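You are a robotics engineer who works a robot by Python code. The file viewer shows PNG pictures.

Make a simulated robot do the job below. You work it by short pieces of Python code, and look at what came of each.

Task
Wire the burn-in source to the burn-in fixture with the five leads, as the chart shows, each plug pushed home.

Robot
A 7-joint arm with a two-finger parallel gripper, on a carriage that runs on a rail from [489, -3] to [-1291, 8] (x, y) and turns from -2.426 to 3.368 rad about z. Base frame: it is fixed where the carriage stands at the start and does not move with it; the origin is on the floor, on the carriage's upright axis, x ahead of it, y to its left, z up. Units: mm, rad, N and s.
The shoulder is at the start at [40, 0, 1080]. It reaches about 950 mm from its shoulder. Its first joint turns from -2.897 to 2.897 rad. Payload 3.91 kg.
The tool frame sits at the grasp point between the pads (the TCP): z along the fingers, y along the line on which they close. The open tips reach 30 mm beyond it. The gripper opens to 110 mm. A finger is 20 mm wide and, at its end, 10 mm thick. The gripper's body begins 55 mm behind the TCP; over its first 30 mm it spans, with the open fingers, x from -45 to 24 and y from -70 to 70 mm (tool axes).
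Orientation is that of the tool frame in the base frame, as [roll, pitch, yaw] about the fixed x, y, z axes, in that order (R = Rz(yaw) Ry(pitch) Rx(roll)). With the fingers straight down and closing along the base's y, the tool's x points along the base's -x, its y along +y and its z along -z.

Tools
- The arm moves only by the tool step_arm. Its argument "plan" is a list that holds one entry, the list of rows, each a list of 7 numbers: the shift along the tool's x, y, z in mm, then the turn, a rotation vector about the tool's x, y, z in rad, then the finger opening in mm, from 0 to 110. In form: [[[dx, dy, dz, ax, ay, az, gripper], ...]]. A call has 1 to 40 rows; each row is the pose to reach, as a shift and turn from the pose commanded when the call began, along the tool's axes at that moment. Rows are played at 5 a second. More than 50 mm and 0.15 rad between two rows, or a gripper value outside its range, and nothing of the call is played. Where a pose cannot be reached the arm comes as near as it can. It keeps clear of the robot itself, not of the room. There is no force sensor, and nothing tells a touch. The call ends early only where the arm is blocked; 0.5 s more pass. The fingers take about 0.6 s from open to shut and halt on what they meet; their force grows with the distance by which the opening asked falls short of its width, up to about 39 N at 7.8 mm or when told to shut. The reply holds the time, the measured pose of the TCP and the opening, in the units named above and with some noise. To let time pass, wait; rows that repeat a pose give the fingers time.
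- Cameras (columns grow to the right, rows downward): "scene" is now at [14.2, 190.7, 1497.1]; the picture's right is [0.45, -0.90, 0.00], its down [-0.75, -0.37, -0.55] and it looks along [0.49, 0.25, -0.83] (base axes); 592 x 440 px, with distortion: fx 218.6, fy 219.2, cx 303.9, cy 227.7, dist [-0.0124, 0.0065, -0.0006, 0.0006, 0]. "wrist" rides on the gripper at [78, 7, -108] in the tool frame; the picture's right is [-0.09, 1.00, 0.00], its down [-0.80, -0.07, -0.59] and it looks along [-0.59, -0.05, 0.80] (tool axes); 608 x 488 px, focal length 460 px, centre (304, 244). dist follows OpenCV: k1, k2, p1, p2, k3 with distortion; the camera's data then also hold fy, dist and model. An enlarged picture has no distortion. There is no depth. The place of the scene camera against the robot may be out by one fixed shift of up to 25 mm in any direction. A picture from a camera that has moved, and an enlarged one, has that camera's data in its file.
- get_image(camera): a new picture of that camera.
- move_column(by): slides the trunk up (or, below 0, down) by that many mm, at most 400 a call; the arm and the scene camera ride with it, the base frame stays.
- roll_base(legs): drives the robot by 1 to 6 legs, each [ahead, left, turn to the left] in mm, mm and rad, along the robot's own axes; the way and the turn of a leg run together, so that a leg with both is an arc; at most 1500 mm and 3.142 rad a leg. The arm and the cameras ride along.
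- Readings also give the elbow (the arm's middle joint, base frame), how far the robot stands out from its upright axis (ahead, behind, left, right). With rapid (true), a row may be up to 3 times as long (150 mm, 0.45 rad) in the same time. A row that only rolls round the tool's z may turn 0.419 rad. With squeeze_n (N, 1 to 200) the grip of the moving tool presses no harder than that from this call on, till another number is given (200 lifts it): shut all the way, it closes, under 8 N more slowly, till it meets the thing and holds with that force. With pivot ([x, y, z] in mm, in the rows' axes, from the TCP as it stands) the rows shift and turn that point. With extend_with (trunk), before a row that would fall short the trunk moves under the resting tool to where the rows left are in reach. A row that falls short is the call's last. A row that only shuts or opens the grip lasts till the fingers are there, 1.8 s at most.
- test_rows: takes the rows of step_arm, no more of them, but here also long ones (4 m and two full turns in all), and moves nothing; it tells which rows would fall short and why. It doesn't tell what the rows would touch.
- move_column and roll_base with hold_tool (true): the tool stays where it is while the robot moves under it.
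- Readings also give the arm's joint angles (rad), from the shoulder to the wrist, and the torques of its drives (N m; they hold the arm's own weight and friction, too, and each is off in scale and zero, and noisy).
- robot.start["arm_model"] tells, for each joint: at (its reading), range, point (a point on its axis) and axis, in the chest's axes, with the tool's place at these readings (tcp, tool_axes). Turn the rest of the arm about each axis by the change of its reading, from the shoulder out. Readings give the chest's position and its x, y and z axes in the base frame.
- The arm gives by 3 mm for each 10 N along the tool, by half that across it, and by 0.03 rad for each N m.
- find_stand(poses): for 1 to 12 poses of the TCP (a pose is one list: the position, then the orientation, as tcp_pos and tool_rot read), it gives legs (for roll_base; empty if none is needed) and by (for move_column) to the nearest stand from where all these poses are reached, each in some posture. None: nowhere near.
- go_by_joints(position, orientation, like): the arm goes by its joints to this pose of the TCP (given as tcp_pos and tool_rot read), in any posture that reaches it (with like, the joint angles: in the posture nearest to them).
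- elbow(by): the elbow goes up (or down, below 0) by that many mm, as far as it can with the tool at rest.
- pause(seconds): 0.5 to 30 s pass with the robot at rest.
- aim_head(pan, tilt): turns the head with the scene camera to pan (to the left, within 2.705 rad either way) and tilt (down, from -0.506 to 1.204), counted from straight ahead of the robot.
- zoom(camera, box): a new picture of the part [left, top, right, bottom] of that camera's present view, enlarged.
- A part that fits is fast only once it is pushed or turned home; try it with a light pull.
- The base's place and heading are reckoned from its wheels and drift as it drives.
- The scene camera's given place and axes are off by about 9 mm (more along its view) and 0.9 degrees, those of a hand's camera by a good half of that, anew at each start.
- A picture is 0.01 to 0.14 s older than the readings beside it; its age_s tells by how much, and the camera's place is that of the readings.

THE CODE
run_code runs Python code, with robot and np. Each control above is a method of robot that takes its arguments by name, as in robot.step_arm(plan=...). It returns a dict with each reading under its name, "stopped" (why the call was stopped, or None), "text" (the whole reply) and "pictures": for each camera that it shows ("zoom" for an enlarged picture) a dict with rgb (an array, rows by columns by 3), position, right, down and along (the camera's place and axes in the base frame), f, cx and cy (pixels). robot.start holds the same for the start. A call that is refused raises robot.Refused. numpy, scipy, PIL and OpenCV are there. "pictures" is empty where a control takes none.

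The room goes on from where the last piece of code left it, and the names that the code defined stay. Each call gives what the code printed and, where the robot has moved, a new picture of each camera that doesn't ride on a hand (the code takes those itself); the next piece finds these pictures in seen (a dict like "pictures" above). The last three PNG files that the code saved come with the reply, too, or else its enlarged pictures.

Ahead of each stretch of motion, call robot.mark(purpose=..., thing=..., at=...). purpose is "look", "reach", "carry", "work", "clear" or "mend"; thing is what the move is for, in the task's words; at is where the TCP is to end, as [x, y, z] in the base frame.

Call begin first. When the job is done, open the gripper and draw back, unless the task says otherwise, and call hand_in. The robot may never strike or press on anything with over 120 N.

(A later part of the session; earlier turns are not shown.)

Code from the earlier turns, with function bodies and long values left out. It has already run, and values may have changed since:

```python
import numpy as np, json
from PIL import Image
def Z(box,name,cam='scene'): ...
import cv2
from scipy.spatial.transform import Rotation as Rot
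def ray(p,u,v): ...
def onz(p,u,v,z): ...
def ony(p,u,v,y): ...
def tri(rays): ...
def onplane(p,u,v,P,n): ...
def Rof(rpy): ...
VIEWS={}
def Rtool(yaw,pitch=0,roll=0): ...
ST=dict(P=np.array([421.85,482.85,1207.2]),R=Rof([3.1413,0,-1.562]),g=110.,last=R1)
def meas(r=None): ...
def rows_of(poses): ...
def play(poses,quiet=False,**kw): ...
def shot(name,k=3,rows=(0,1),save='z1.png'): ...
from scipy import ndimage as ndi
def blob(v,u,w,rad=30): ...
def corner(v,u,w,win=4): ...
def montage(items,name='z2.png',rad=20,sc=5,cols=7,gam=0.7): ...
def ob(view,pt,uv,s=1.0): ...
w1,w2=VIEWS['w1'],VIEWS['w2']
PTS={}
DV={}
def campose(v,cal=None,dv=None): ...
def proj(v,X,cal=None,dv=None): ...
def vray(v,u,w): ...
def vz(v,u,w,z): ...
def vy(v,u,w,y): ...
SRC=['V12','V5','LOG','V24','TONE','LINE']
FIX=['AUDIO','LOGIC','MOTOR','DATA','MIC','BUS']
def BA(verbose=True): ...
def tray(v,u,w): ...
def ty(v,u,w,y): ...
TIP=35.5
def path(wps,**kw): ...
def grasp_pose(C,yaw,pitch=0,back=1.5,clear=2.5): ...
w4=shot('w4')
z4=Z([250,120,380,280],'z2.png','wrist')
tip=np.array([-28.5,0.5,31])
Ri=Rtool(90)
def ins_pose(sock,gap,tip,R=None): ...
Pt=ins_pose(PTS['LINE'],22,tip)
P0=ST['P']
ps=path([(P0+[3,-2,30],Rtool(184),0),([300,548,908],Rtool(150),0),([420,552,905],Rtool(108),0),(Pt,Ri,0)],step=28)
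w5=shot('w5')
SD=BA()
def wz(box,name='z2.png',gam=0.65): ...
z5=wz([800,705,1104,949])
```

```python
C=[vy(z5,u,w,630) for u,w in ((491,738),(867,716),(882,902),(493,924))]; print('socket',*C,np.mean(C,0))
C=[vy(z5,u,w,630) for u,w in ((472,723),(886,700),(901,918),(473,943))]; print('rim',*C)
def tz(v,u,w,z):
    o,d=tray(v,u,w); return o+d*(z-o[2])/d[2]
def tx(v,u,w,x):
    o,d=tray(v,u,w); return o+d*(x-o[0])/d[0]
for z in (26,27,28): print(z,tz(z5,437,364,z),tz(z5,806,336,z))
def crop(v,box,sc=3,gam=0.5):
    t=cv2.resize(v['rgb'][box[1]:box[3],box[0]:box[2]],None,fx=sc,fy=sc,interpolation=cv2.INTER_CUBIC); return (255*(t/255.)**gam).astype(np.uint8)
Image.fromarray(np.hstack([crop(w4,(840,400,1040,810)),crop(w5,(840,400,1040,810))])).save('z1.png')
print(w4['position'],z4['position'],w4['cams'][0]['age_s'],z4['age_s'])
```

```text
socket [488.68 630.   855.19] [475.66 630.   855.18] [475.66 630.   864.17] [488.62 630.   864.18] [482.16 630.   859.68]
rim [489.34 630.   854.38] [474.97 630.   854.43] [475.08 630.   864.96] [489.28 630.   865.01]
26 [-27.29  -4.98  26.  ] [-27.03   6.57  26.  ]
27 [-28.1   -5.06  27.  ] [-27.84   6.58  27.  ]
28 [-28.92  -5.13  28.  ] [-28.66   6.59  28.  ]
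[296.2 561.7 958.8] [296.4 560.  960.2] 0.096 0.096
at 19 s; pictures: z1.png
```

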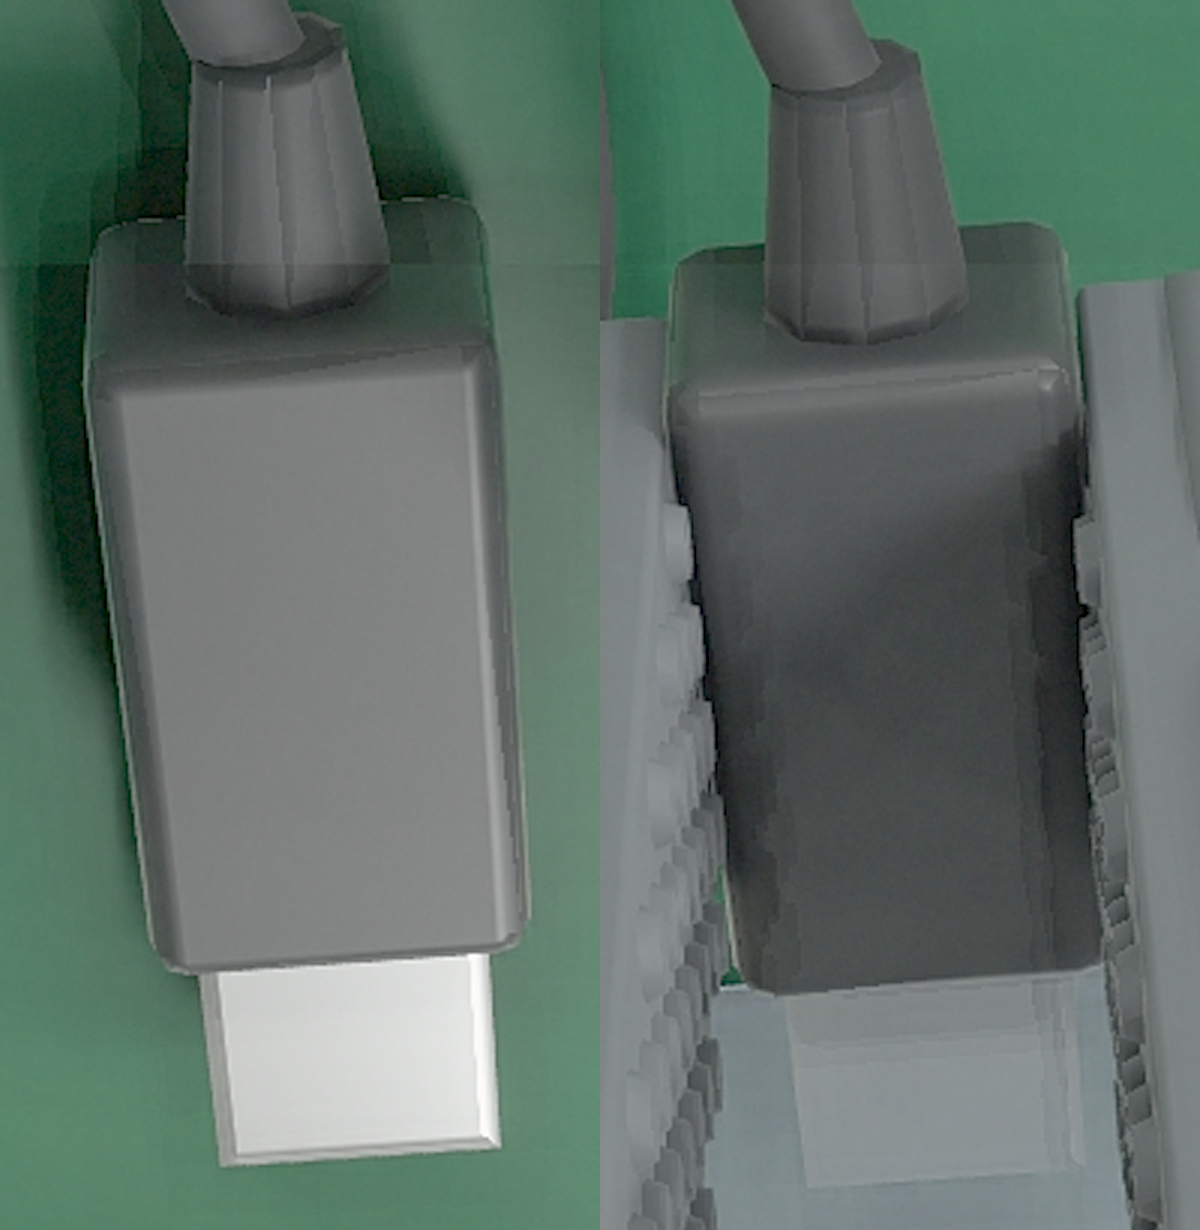

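```python
def vpose(v):
    dv=DV.get(v['name'],np.zeros(6)); return v['P']+dv[:3],Rot.from_rotvec(dv[3:]*1e-3).as_matrix()@v['R']
def offs(v,sock,tip):
    P,R=vpose(v); return PTS[sock]-(P+R@tip)
tip=np.array([-28.6,0.77,31.2])
d=offs(w5,'LINE',tip); print(d)
Pn=ST['P']+d-[0,3,0]
r=play(path([(Pn,Ri,0)],step=12))
def autosock(v,names=None,s=1.0):
    out=[]
    for n in names or SRC+FIX:
        u,w=proj(v,PTS[n])
        if not(60<u<1764 and 40<w<955-(u-800)*0.055): continue
        if names is None and 640<u<1230: continue
        try:
            g=v['rgb'].astype(float).mean(2); sub=ndi.uniform_filter(g[int(w)-12:int(w)+13,int(u)-12:int(u)+13],5); j,i=np.unravel_index(sub.argmin(),sub.shape)
            uv=blob(v,int(u)-12+i,int(w)-12+j,75)
        except Exception as e: print(n,'fail',e); continue
        print(n,'pred',np.round((u,w),1),'seen',np.round(uv,1))
        if np.hypot(uv[0]-u,uv[1]-w)<20: ob(v['name'],n,uv,s); out.append((n,v,uv))
    return out
w6=shot('w6'); w6['name']='w6'
o=autosock(w6)
z6=wz([800,640,1104,884])
```

```text
[-0.71 20.82  3.26]
t 20.5 tcp [482.4 598.4 890.7] err [-0.02  0.49 -1.  ] rot err(mrad) [ 1.    0.59 -1.2 ] open 14.1 q [0.016, 0.752, -0.059, 1.632, 0.059, 0.759, -0.094] tq [0.56, -22.08, -0.38, -7.75, -0.06, -0.03, -0.14]
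shot w6 7.6 s
V24 pred [1583.1  756.6] seen [1584.3  757.1]
TONE pred [1264.1  775.9] seen [1266.5  776. ]
AUDIO pred [349.8 829.9] seen [356.4 830.6]
at 20 s; pictures: scene, z1.png, z2.png
```

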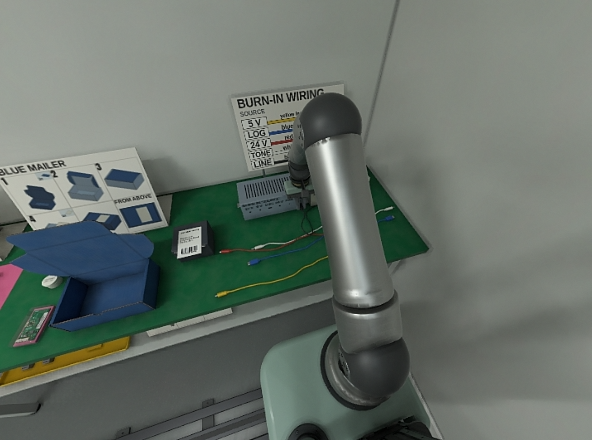

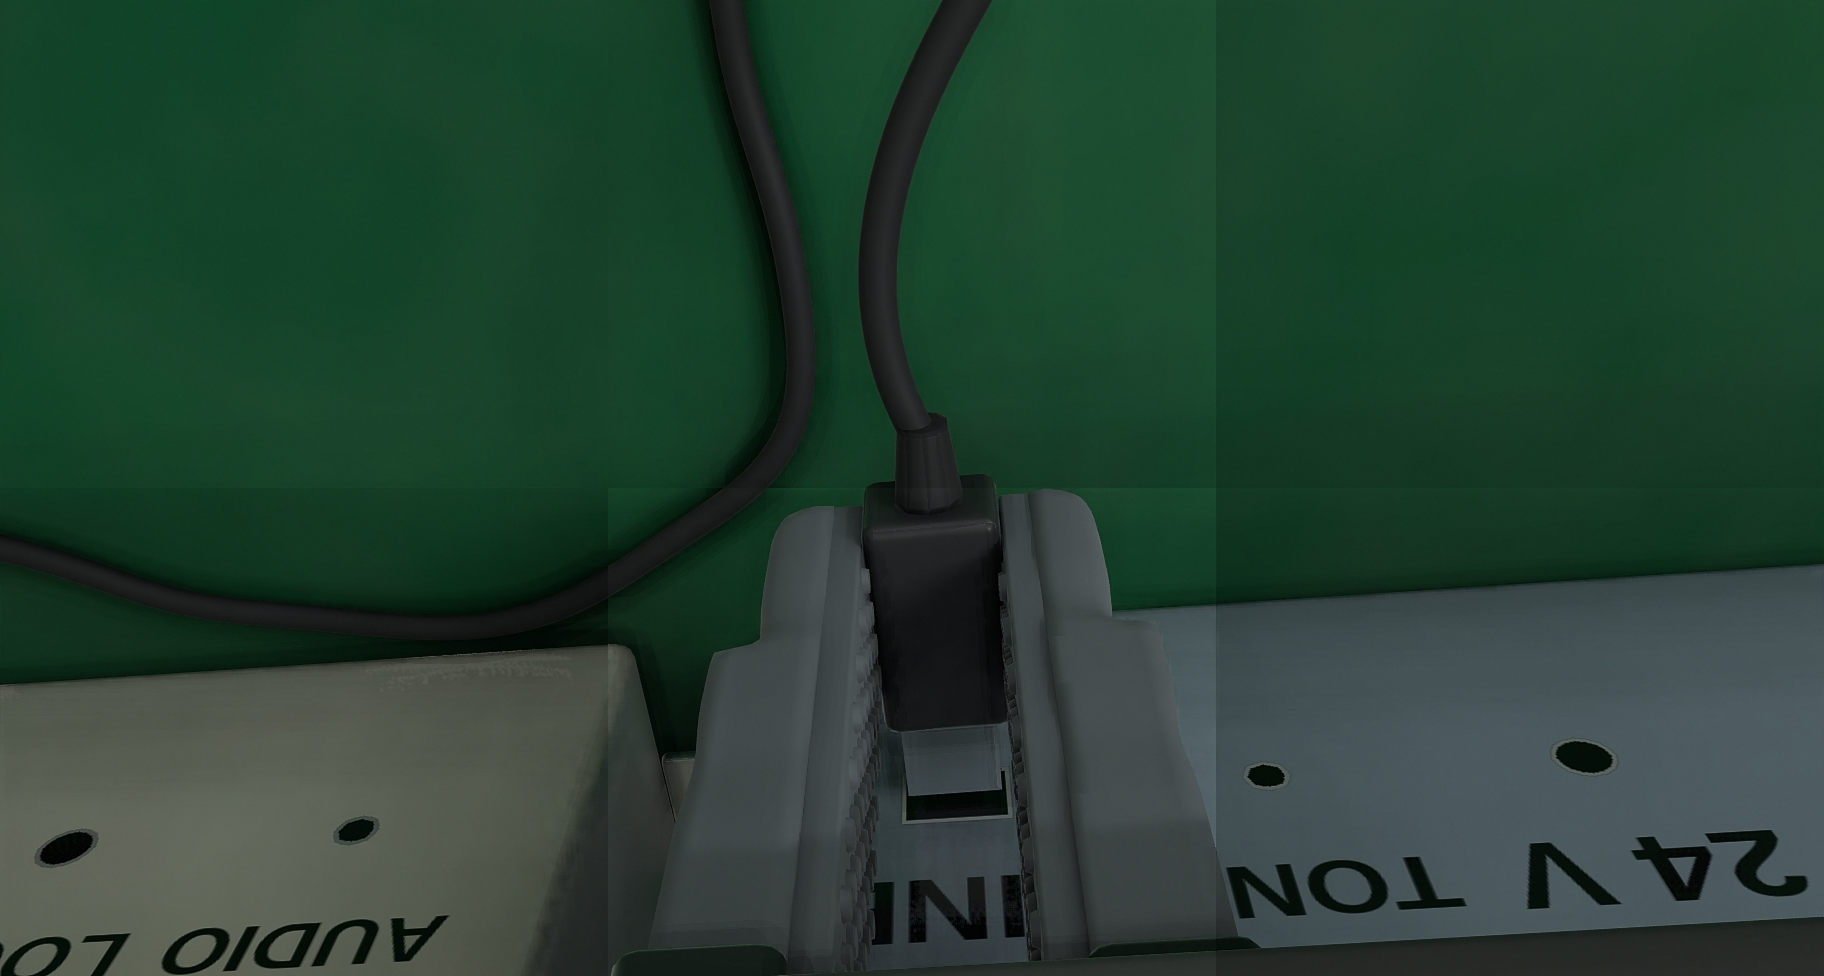

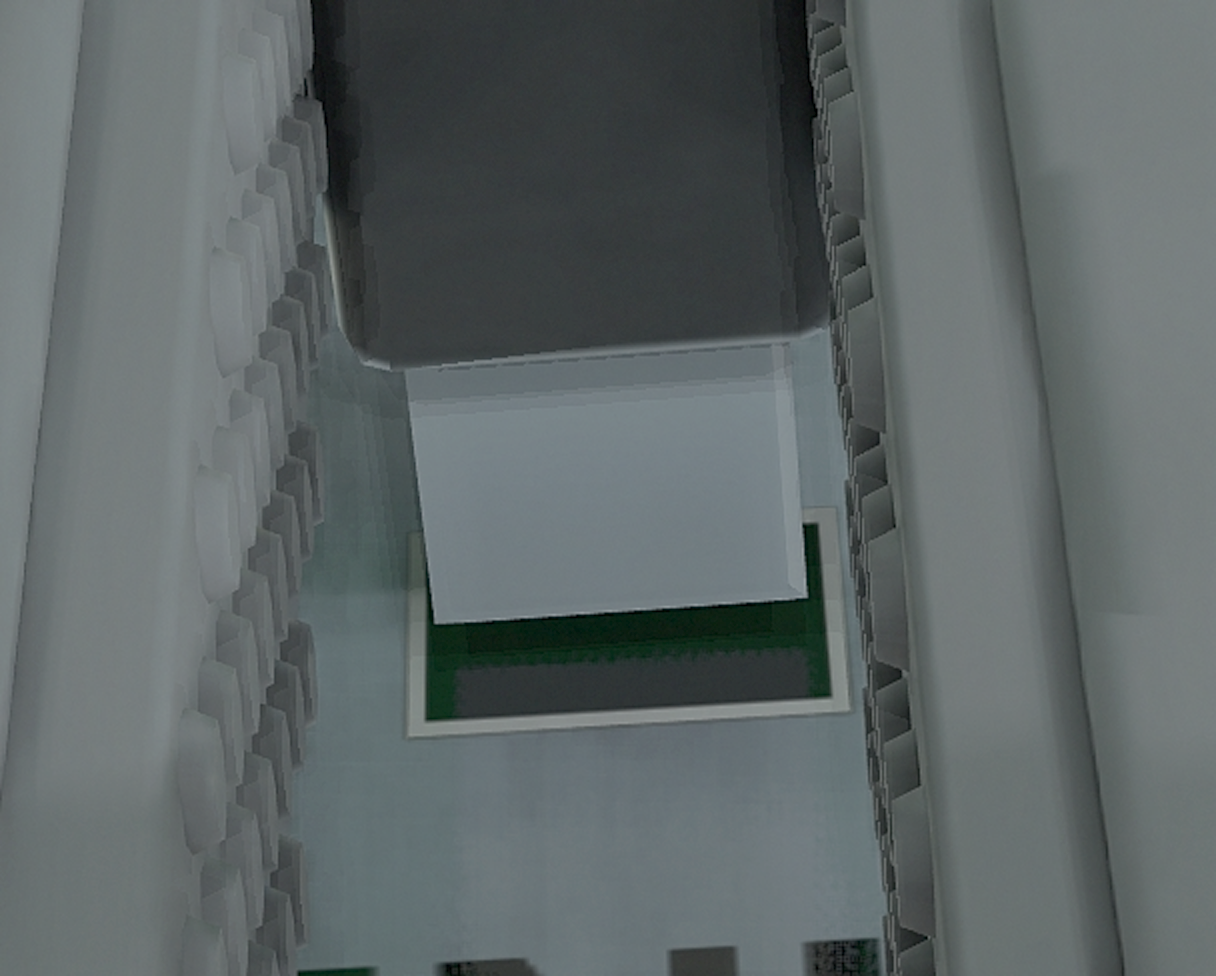

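```python
ob('w6','LOGIC',blob(w6,66,847,70))
def to3(z,u,w):  # zoom pixel -> mosaic pixel
    s=1381.5/z['f']; return (912+(u-z['cx'])*s,732+(w-z['cy'])*s)
ob('w6','LINE',to3(z6,(427+818+831+426)/4,(548+523+697+720)/4),1.5)
SD=BA()
print(PTS['LINE'],offs(w6,'LINE',tip))
print(tz(z6,436,624,27.2),tz(z6,807,598,27.2))
```

```text
cost 5.5 n 85 t [  81.73    4.69 -108.03] +- [1.17 0.93 3.5 ] rot [ -4.45   0.62 -10.1 ] +- [2.38 3.18 5.86] fs 1.0002
w1 dv [ 0.06  0.09 -0.07  0.24 -0.44 -0.59] rms 0.18 []
w2 dv [-0.17 -0.2   0.13 -0.24  0.2   0.46] rms 0.16 []
w3 dv [ 0.37 -0.32 -0.15 -0.24 -0.04 -0.25] rms 0.57 []
w4 dv [-0.31  0.57  0.22  0.06  0.07  0.01] rms 0.61 []
w5 dv [-0.16  0.17 -0.41 -0.09 -0.17  0.84] rms 0.24 []
w6 dv [ 0.22 -0.28  0.26 -0.    0.03 -0.21] rms 0.18 []
[481.96 630.57 859.37] [ 0.08  3.82 -0.42]
[-28.48  -5.15  27.2 ] [-28.29   6.58  27.2 ]
at 20 s; pictures: none, as the robot has not moved
```

```python
Pa=ST['P']+[0.08,0,-0.35]
robot.mark(purpose='work',thing='black lead plug into source LINE',at=(Pa+[0,19,0]).tolist())
r=play([(Pa+[0,s,0],Ri,0) for s in (1.5,3.5,5.5,8,11,14,16.5,18,19)])
w7=shot('w7'); w7['name']='w7'
o=autosock(w7)
z7=wz([800,600,1104,844])
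SD=BA(False)
print(offs(w7,'LINE',tip))
```

```text
t 22.6 tcp [482.7 613.4 890.6] err [ 0.2  -3.51 -0.75] rot err(mrad) [-12.    -1.58  -2.19] open 14.1 q [0.016, 0.791, -0.059, 1.559, 0.059, 0.808, -0.091] tq [0.79, -25.3, -0.17, -12.74, 0.06, -2.24, -0.15]
shot w7 7.2 s
V24 pred [1614.1  662.8] seen [1612.2  665.5]
TONE pred [1277.9  684.3] seen [1276.4  686.5]
AUDIO pred [319.  744.3] seen [317.  747.5]
cost 5.9 n 91 t [  81.93    4.62 -107.97] +- [1.11 0.91 3.49] rot [-4.79  0.32 -9.58] +- [2.3  2.95 5.59] fs 1.0002
[  0.27 -11.     0.53]
at 23 s; pictures: scene, z1.png, z2.png
```

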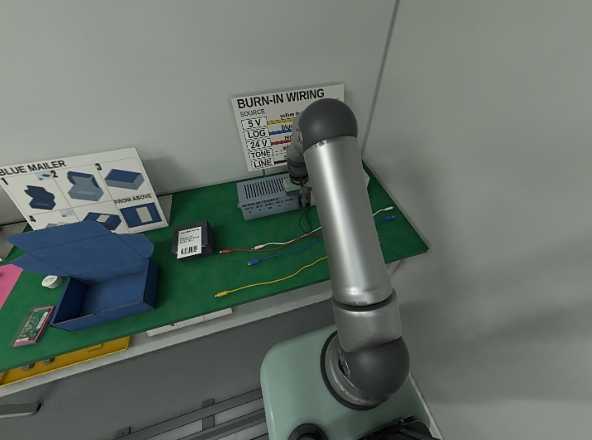

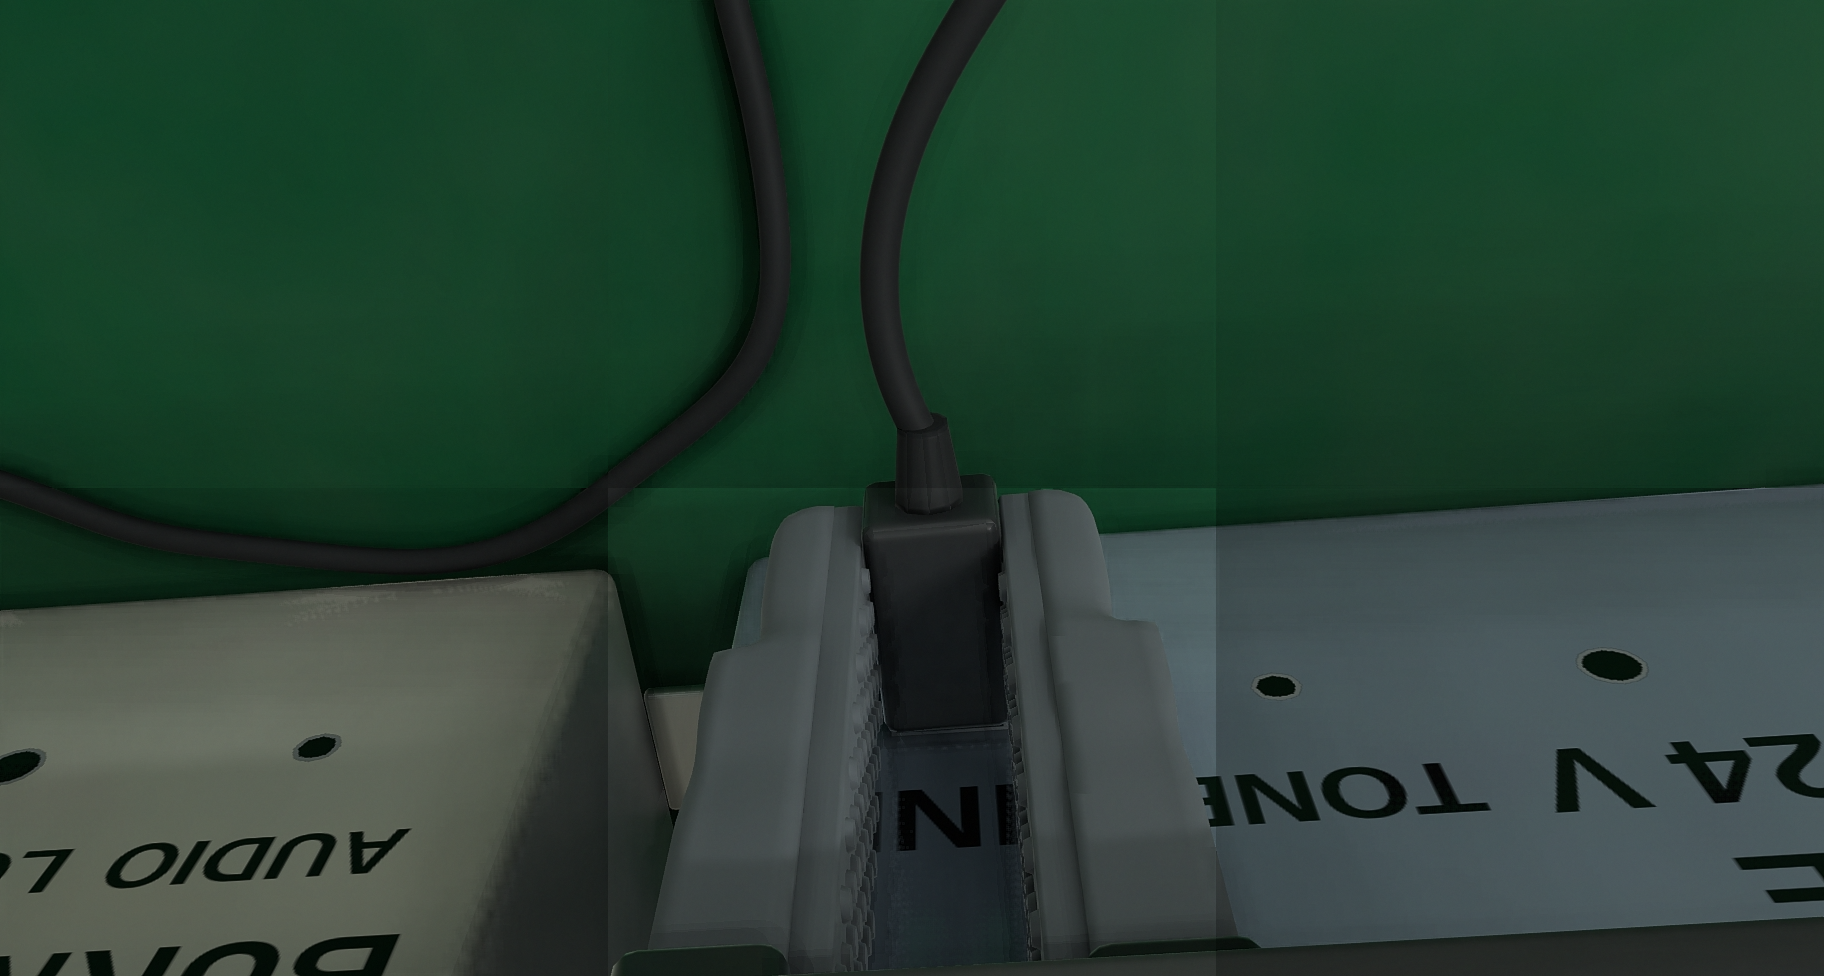

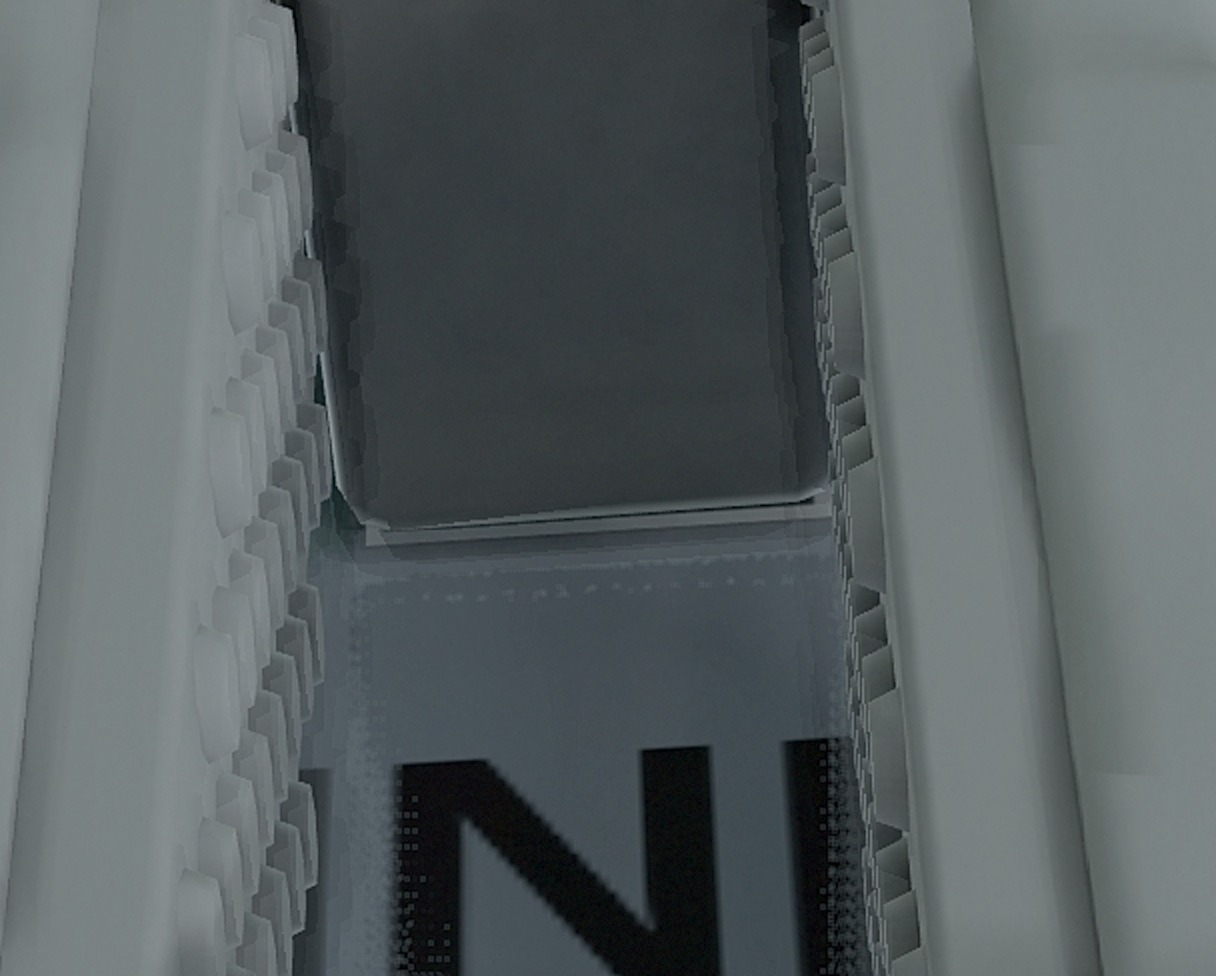

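```python
r=play([(Pa+[0,s,0],Ri,0) for s in (21,23,24)])
w8=shot('w8',save=None); w8['name']='w8'
o=autosock(w8)
z8=wz([800,600,1104,844])
SD=BA(False)
print(offs(w8,'LINE',tip))
```

```text
t 23.2 tcp [483.9 613.5 890.1] err [ 1.4  -8.41 -1.25] rot err(mrad) [-23.     2.61  -1.23] open 14.1 q [0.016, 0.799, -0.059, 1.541, 0.058, 0.826, -0.089] tq [0.65, -26.26, -0.16, -17.44, 0.06, -5.23, -0.14]
shot w8 6.5 s
V24 pred [1623.1  666.9] seen [1614.   656.5]
TONE pred [1286.8  688.8] seen [1276.8  678. ]
AUDIO pred [324.  750.7] seen [313.7 740.1]
cost 9.0 n 97 t [  82.1     4.77 -108.41] +- [1.08 0.89 3.49] rot [-4.45 -1.01 -7.72] +- [2.27 2.86 5.43] fs 1.0004
[  0.28 -12.38   1.02]
at 23 s; pictures: scene, z2.png
```

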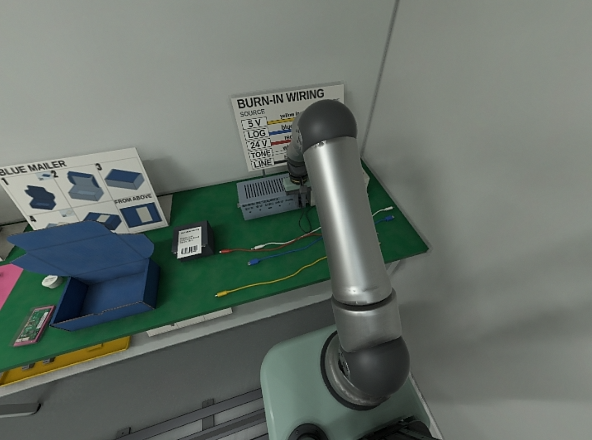

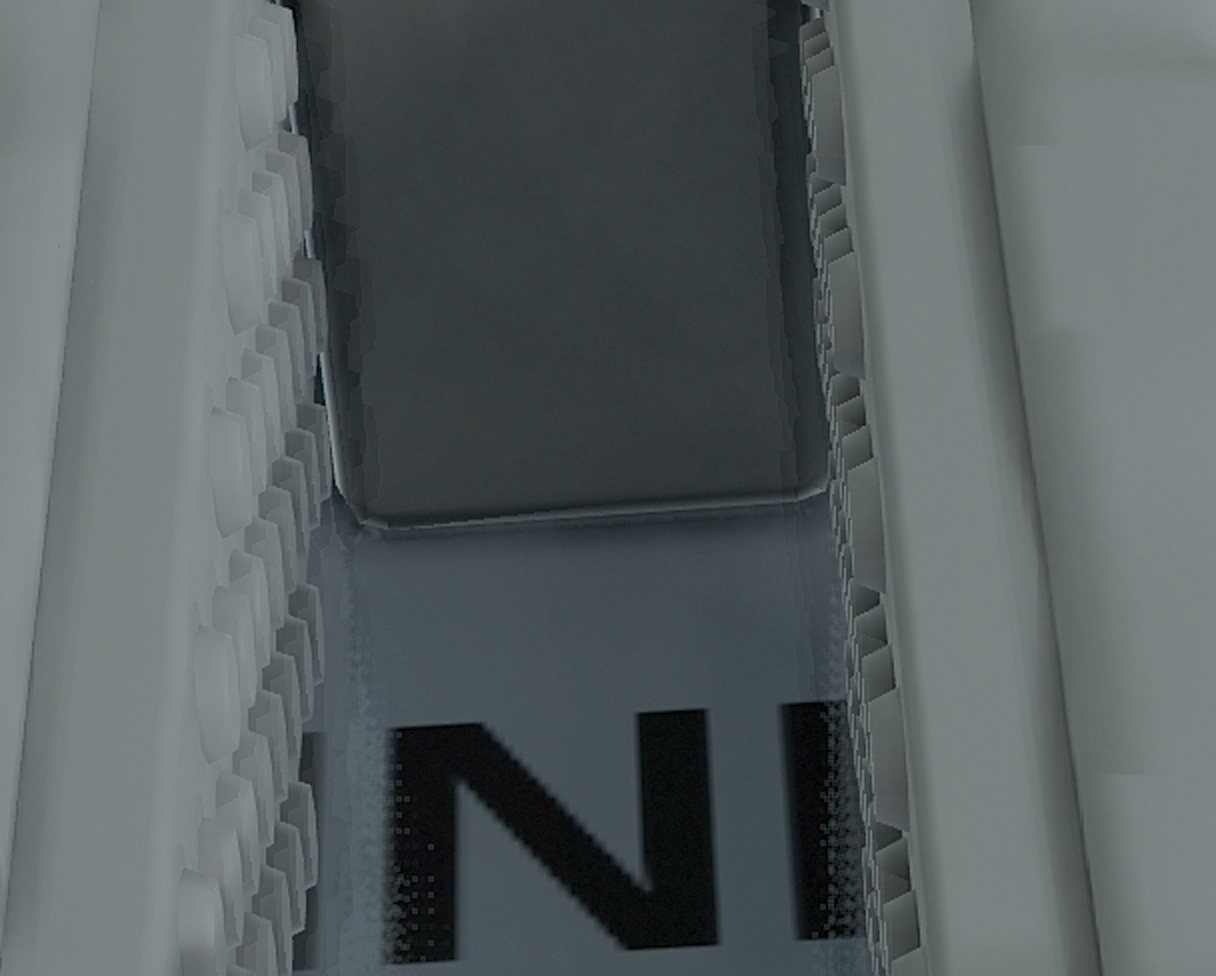

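```python
robot.mark(purpose='work',thing='light pull on black lead plug in LINE',at=(Pa+[0,14,0]).tolist())
r=play([(Pa+[0,s,0],Ri,0) for s in (20,16,14)])
w9=shot('w9',save=None); w9['name']='w9'
o=autosock(w9)
z9=wz([800,600,1104,844])
SD=BA(False)
print(offs(w9,'LINE',tip))
```

```text
t 24.1 tcp [483.1 613.2 890. ] err [ 0.6   1.29 -1.35] rot err(mrad) [ 3.   -1.6  -4.21] open 14.1 q [0.014, 0.784, -0.059, 1.573, 0.059, 0.785, -0.087] tq [-0.73, -24.61, 0.03, -6.47, 0.03, 0.91, -0.14]
shot w9 7.2 s
V24 pred [1616.8  659.8] seen [1614.6  657.3]
TONE pred [1279.2  681.9] seen [1276.7  678.7]
AUDIO pred [317.8 743.8] seen [313.7 740.7]
cost 9.4 n 103 t [  82.17    4.81 -108.33] +- [1.05 0.87 3.48] rot [-4.39 -1.42 -7.14] +- [2.23 2.77 5.3 ] fs 1.0004
[  0.39 -12.5    0.76]
at 24 s; pictures: scene, z2.png
```

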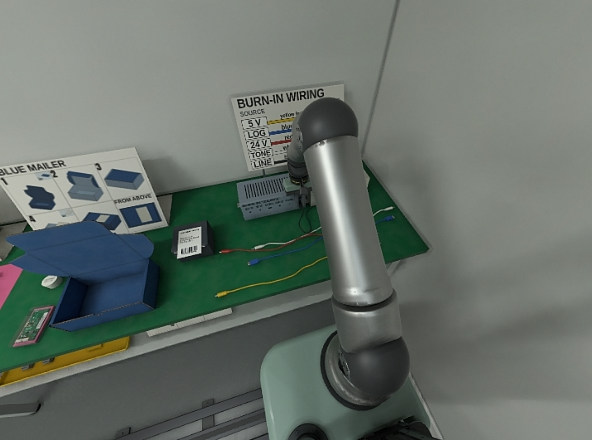

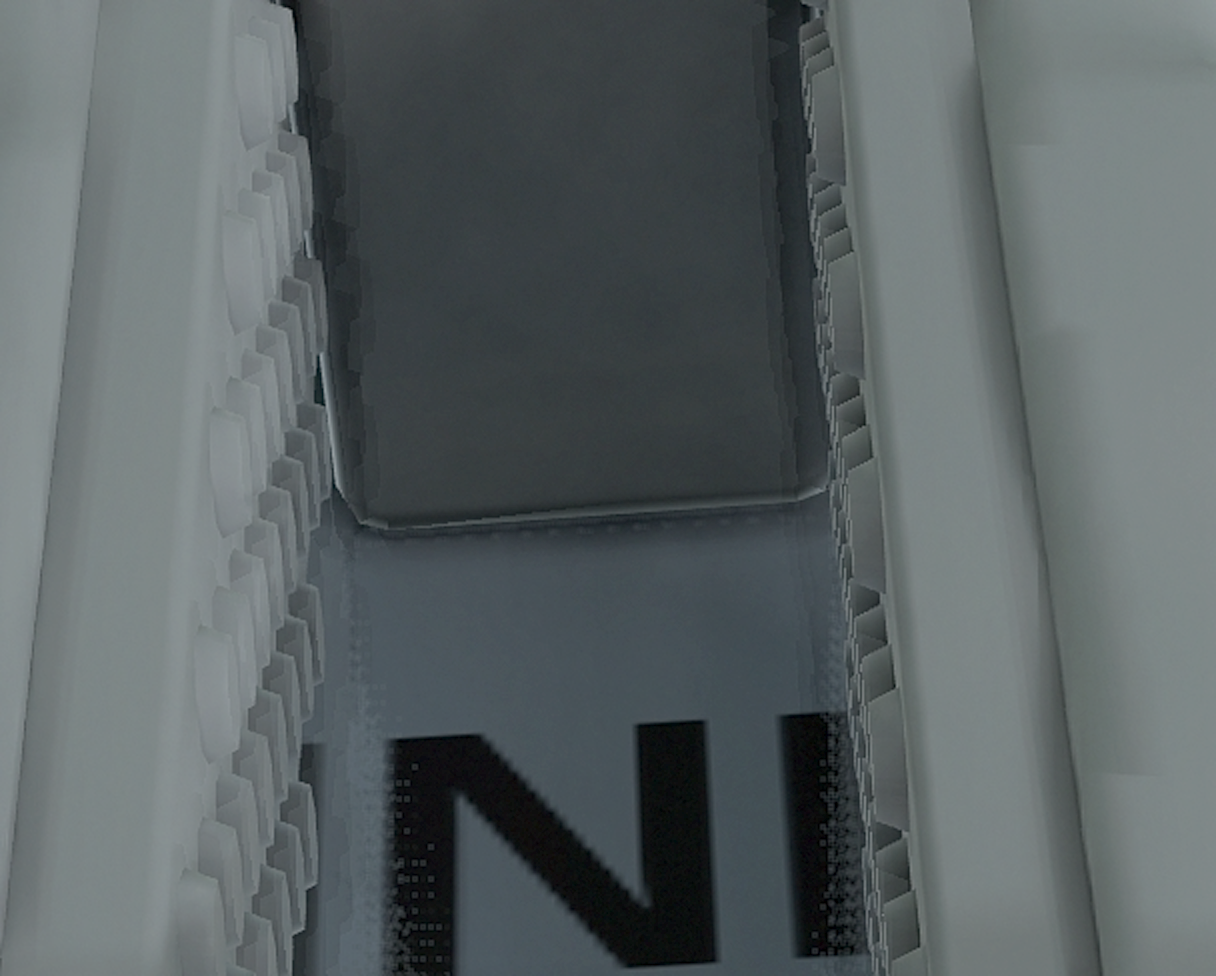

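```python
robot.mark(purpose='clear',thing='black lead plug in LINE',at=(Pa+[0,5,40]).tolist())
r=play([(Pa+[0,15.6,0],Ri,28),(Pa+[0,15.6,0],Ri,28)])
def tip_pose(T,R): return np.array(T,float)-R@np.array([-1,0.8,TIP])
Rh=Rtool(90,22); Ph=tip_pose([675,598,872],Rh)
robot.mark(purpose='reach',thing='black lead, fixture end',at=tip_pose([675,612,819],Rh).tolist())
ps=path([(Pa+[0,9,32],Ri,28),([570,585,930],Rtool(90,10),28),(Ph,Rh,28)],step=28)
ps=[(P,R,g if i<len(ps)-4 else 0) for i,(P,R,g) in enumerate(ps)]
r=play(ps)
w10=shot('w10'); w10['name']='w10'
o=autosock(w10)
```

```text
t 24.6 tcp [483.  614.3 892.5] err [0.5  0.79 1.15] rot err(mrad) [ 5.   -1.6  -4.21] open 28.1 q [0.014, 0.782, -0.061, 1.571, 0.059, 0.787, -0.087] tq [0.71, -22.86, -0.2, -7.64, -0.05, 0.01, -0.16]
t 27.3 tcp [675.6 584.7 904.2] err [-0.2   0.93 -0.34] rot err(mrad) [-1.97  0.55 -4.98] open 0.3 q [0.574, 0.681, 0.168, 1.801, 0.188, 0.326, -0.621] tq [0.0, -21.72, 0.97, -7.0, 0.03, -0.57, -0.09]
shot w10 7.0 s
AUDIO pred [1759.1  581.3] seen [1757.7  599.9]
LOGIC pred [1463.6  601.8] seen [1466.4  619.9]
MIC pred [617.8 660.6] seen [626.7 676.6]
BUS pred [348.6 679.3] seen [358.4 695.2]
at 27 s; pictures: scene, z1.png
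```

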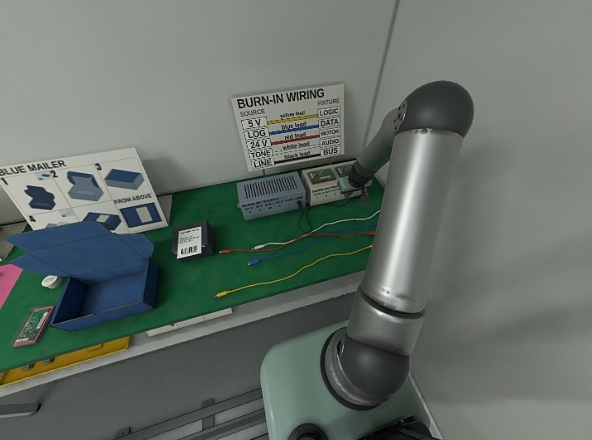

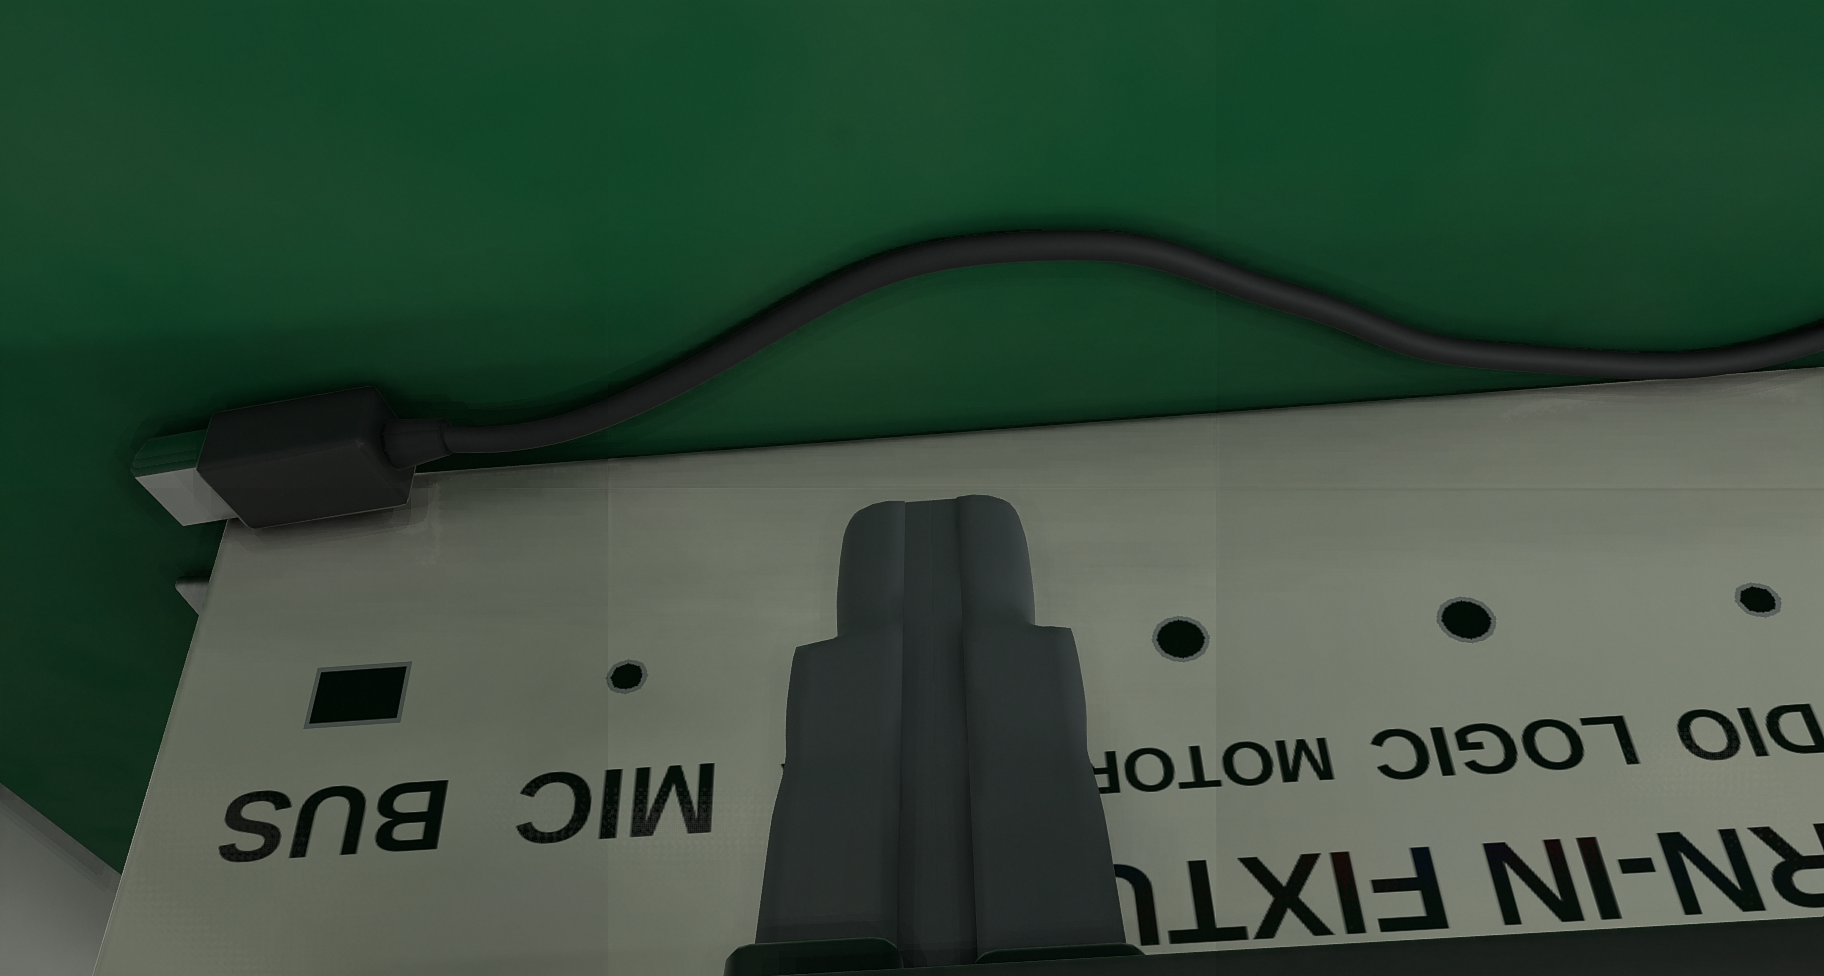

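```python
for n,uv in dict(AUDIO=(1757,600),LOGIC=(1466,620),MOTOR=(1181,638),MIC=(627,677),BUS=(358,695)).items(): ob('w10',n,blob(w10,*uv,75))
SD=BA()
for p in SRC+FIX+['bk1','bt1','bt3','s0a','wtip']: print(p,PTS[p],SD[p])
def fingers():
    for nm,sg,uv1,uv2 in (('Lnear',-1,(455,536),(756,514)),('Lfar',-1,(497,670),(783,655)),('Rnear',1,(1425,464),(1106,487))):
        o1,d1=tray(w1,*uv1); o2,d2=tray(w2,*uv2)
        print(nm,*tri([(o1-[0,sg*55,0],d1),(o2-[0,sg*19.1,0],d2)]))
fingers()
yf=PTS['DATA'][1]
print('foot',[vy(w10,u,w,yf) for u,w in ((500,467),(900,437),(1300,405))], vy(w5,1500,690,PTS['V24'][1]), vy(w7,1500,507,PTS['V24'][1]))
zt=PTS['DATA'][2]-45
print('cable',*[vz(w10,u,w,zt+2.2)[:2] for u,w in ((450,439),(560,428),(700,366),(800,305),(900,262),(1000,246),(1100,246),(1200,266),(1430,346),(1650,364))])
print('plug top',*[vz(w10,u,w,zt+12) for u,w in ((199,468),(366,440),(408,502),(252,528))])
s10=Z([235,175,365,280],'z3.png')
```

```text
cost 12.4 n 113 t [  82.41    4.71 -114.21] +- [0.82 0.7  2.48] rot [-4.65 -0.82 -7.25] +- [2.11 2.26 3.45] fs 1.0011
w1 dv [ 0.19  0.08 -0.27  0.05 -0.32 -1.14] rms 0.2 []
w10 dv [ 0.15 -0.27 -0.47 -0.19  0.04  0.65] rms 0.32 []
w2 dv [-0.16 -0.14  0.15 -0.14  0.25  0.21] rms 0.17 []
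w3 dv [ 0.36 -0.37 -0.19 -0.24  0.03 -0.33] rms 0.56 []
w4 dv [-0.36  0.5   0.26  0.03  0.07  0.01] rms 0.6 []
w5 dv [ 0.13  0.01 -0.32 -0.09 -0.49  0.87] rms 0.27 []
w6 dv [ 0.56 -0.48  0.35 -0.   -0.19 -0.29] rms 0.19 []
w7 dv [ 0.16 -0.51 -0.17 -0.09  0.27 -0.29] rms 0.2 []
w8 dv [-0.82  0.81  0.56  0.15 -0.06  0.19] rms 0.24 []
w9 dv [-0.3   0.46  0.13  0.08 -0.05  0.33] rms 0.17 []
V12 [282.64 629.9  865.72] [0.93 0.75 2.59]
V5 [322.63 629.84 865.72] [0.89 0.67 2.58]
LOG [362.62 629.78 865.72] [0.87 0.63 2.58]
V24 [402.61 629.72 865.72] [0.85 0.65 2.57]
TONE [442.59 629.66 865.73] [0.86 0.71 2.57]
LINE [482.57 629.61 865.74] [0.88 0.81 2.57]
AUDIO [562.7  629.47 865.59] [0.92 0.91 2.51]
LOGIC [602.71 629.39 865.62] [0.93 1.05 2.49]
MOTOR [642.72 629.32 865.64] [0.96 1.2  2.48]
DATA [682.76 629.25 865.67] [0.99 1.36 2.46]
MIC [722.79 629.18 865.69] [1.03 1.53 2.45]
BUS [762.84 629.11 865.71] [1.09 1.7  2.44]
bk1 [189.92 550.24 829.83] [1.   0.91 2.9 ]
bt1 [227.18 566.52 834.06] [1.67 0.85 4.33]
bt3 [202.86 550.51 832.69] [1.77 0.94 3.82]
s0a [282.49 655.44 915.58] [1.24 1.56 3.09]
wtip [258.8  482.93 826.18] [0.68 0.85 2.96]
Lnear [ 8.22 -1.29 30.44] [0.03, 0.03]
Lfar [-9.83 -0.45 28.24] [0.24, 0.24]
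Rnear [ 8.97  1.11 29.54] [0.01, 0.01]
foot [array([747.37, 629.25, 822.48]), array([681.87, 629.25, 822.72]), array([618.48, 629.25, 822.52])] [398.31 629.72 823.53] [402.09 629.72 824.02]
cable [752.83 621.71] [734.92 621.21] [710.35 610.75] [693.71 600.81] [678.78 594.75] [664.85 593.48] [651.1  594.91] [636.96 599.81] [600.89 618.5 ] [565.99 625.89]
plug top [787.24 613.81 832.67] [759.98 610.76 832.67] [759.22 624.76 832.67] [786.12 628.01 832.67]
at 27 s; pictures: z3.png
```

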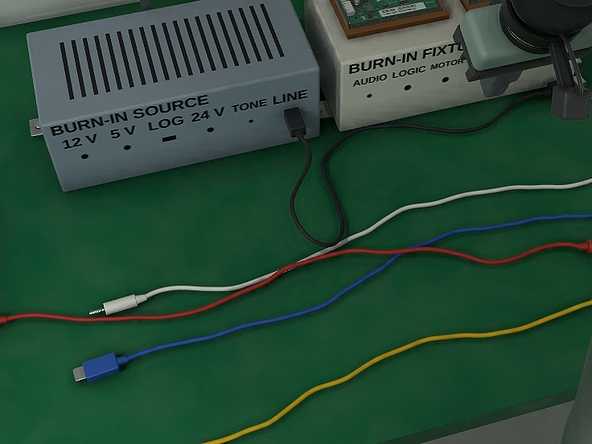

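```python
ZT=821.3; TIP=29.8
def tip_pose(T,R): return np.array(T,float)-R@np.array([-0.6,0.2,TIP])
Pd=tip_pose([669,612.5,826.3],Rh)
robot.mark(purpose='reach',thing='black lead, fixture end',at=Pd.tolist())
r=play(path([(Pd+[1,-2,22],Rh,0),(Pd,Rh,0)],step=18))
w11=shot('w11'); w11['name']='w11'
```

```text
t 28.8 tcp [668.7 601.1 853.4] err [-0.5   0.32 -0.31] rot err(mrad) [ 0.03 -0.55 -5.43] open 0.3 q [0.541, 0.801, 0.161, 1.747, 0.183, 0.255, -0.609] tq [0.06, -22.51, 1.39, -7.11, 0.0, -0.38, -0.08]
shot w11 6.3 s
at 29 s; pictures: scene, z1.png
```

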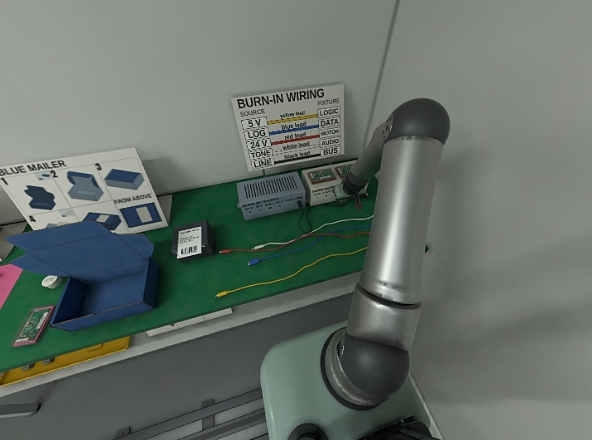

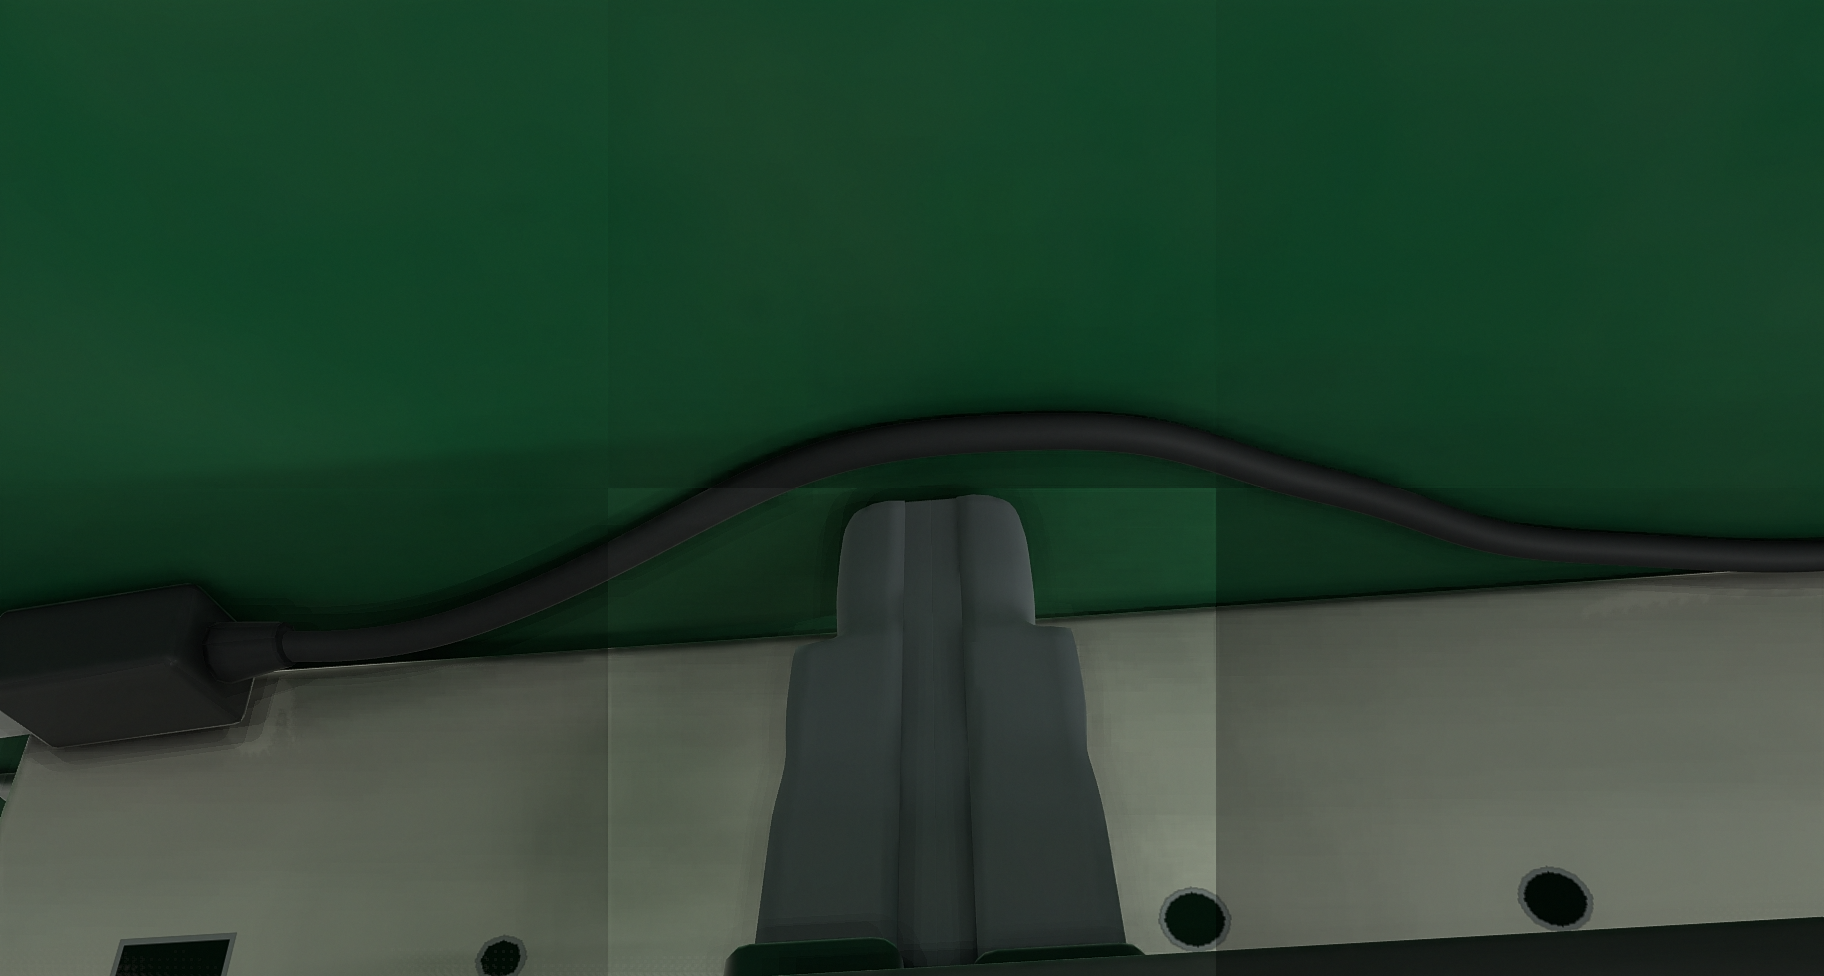

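```python
for n,uv in dict(LOGIC=(1555,898),MOTOR=(1194,918)).items(): ob('w11',n,blob(w11,*uv,75))
SD=BA(False)
print('foot',[vy(w11,u,w,PTS['DATA'][1]) for u,w in ((650,645),(1150,611),(1400,593))])
print('cable stereo',tri([vray(w10,1060,245),vray(w11,1050,430)]))
Pe=tip_pose([692,521,826.3],Rh)
robot.mark(purpose='work',thing='draw the black lead away from the fixture',at=Pe.tolist())
r=play(path([(Pe,Rh,0)],step=14))
w12=shot('w12'); w12['name']='w12'
```

```text
cost 13.2 n 117 t [  82.48    4.64 -114.04] +- [0.8  0.68 2.21] rot [-4.6  -0.66 -6.88] +- [2.09 2.21 3.33] fs 1.0017
foot [array([708.28, 629.  , 822.18]), array([642.56, 629.  , 822.35]), array([610.7 , 629.  , 822.27])]
cable stereo (array([655.8 , 595.46, 821.14]), [0.36, 0.36])
t 31.1 tcp [693.4 508.  853.5] err [ 1.2  -1.28 -0.21] rot err(mrad) [ 0.03 -0.55 -5.43] open 0.3 q [0.789, 0.707, 0.293, 2.004, 0.154, 0.131, -0.735] tq [0.05, -19.41, 1.88, -6.04, 0.01, -0.34, -0.07]
shot w12 6.6 s
at 31 s; pictures: scene, z1.png
```

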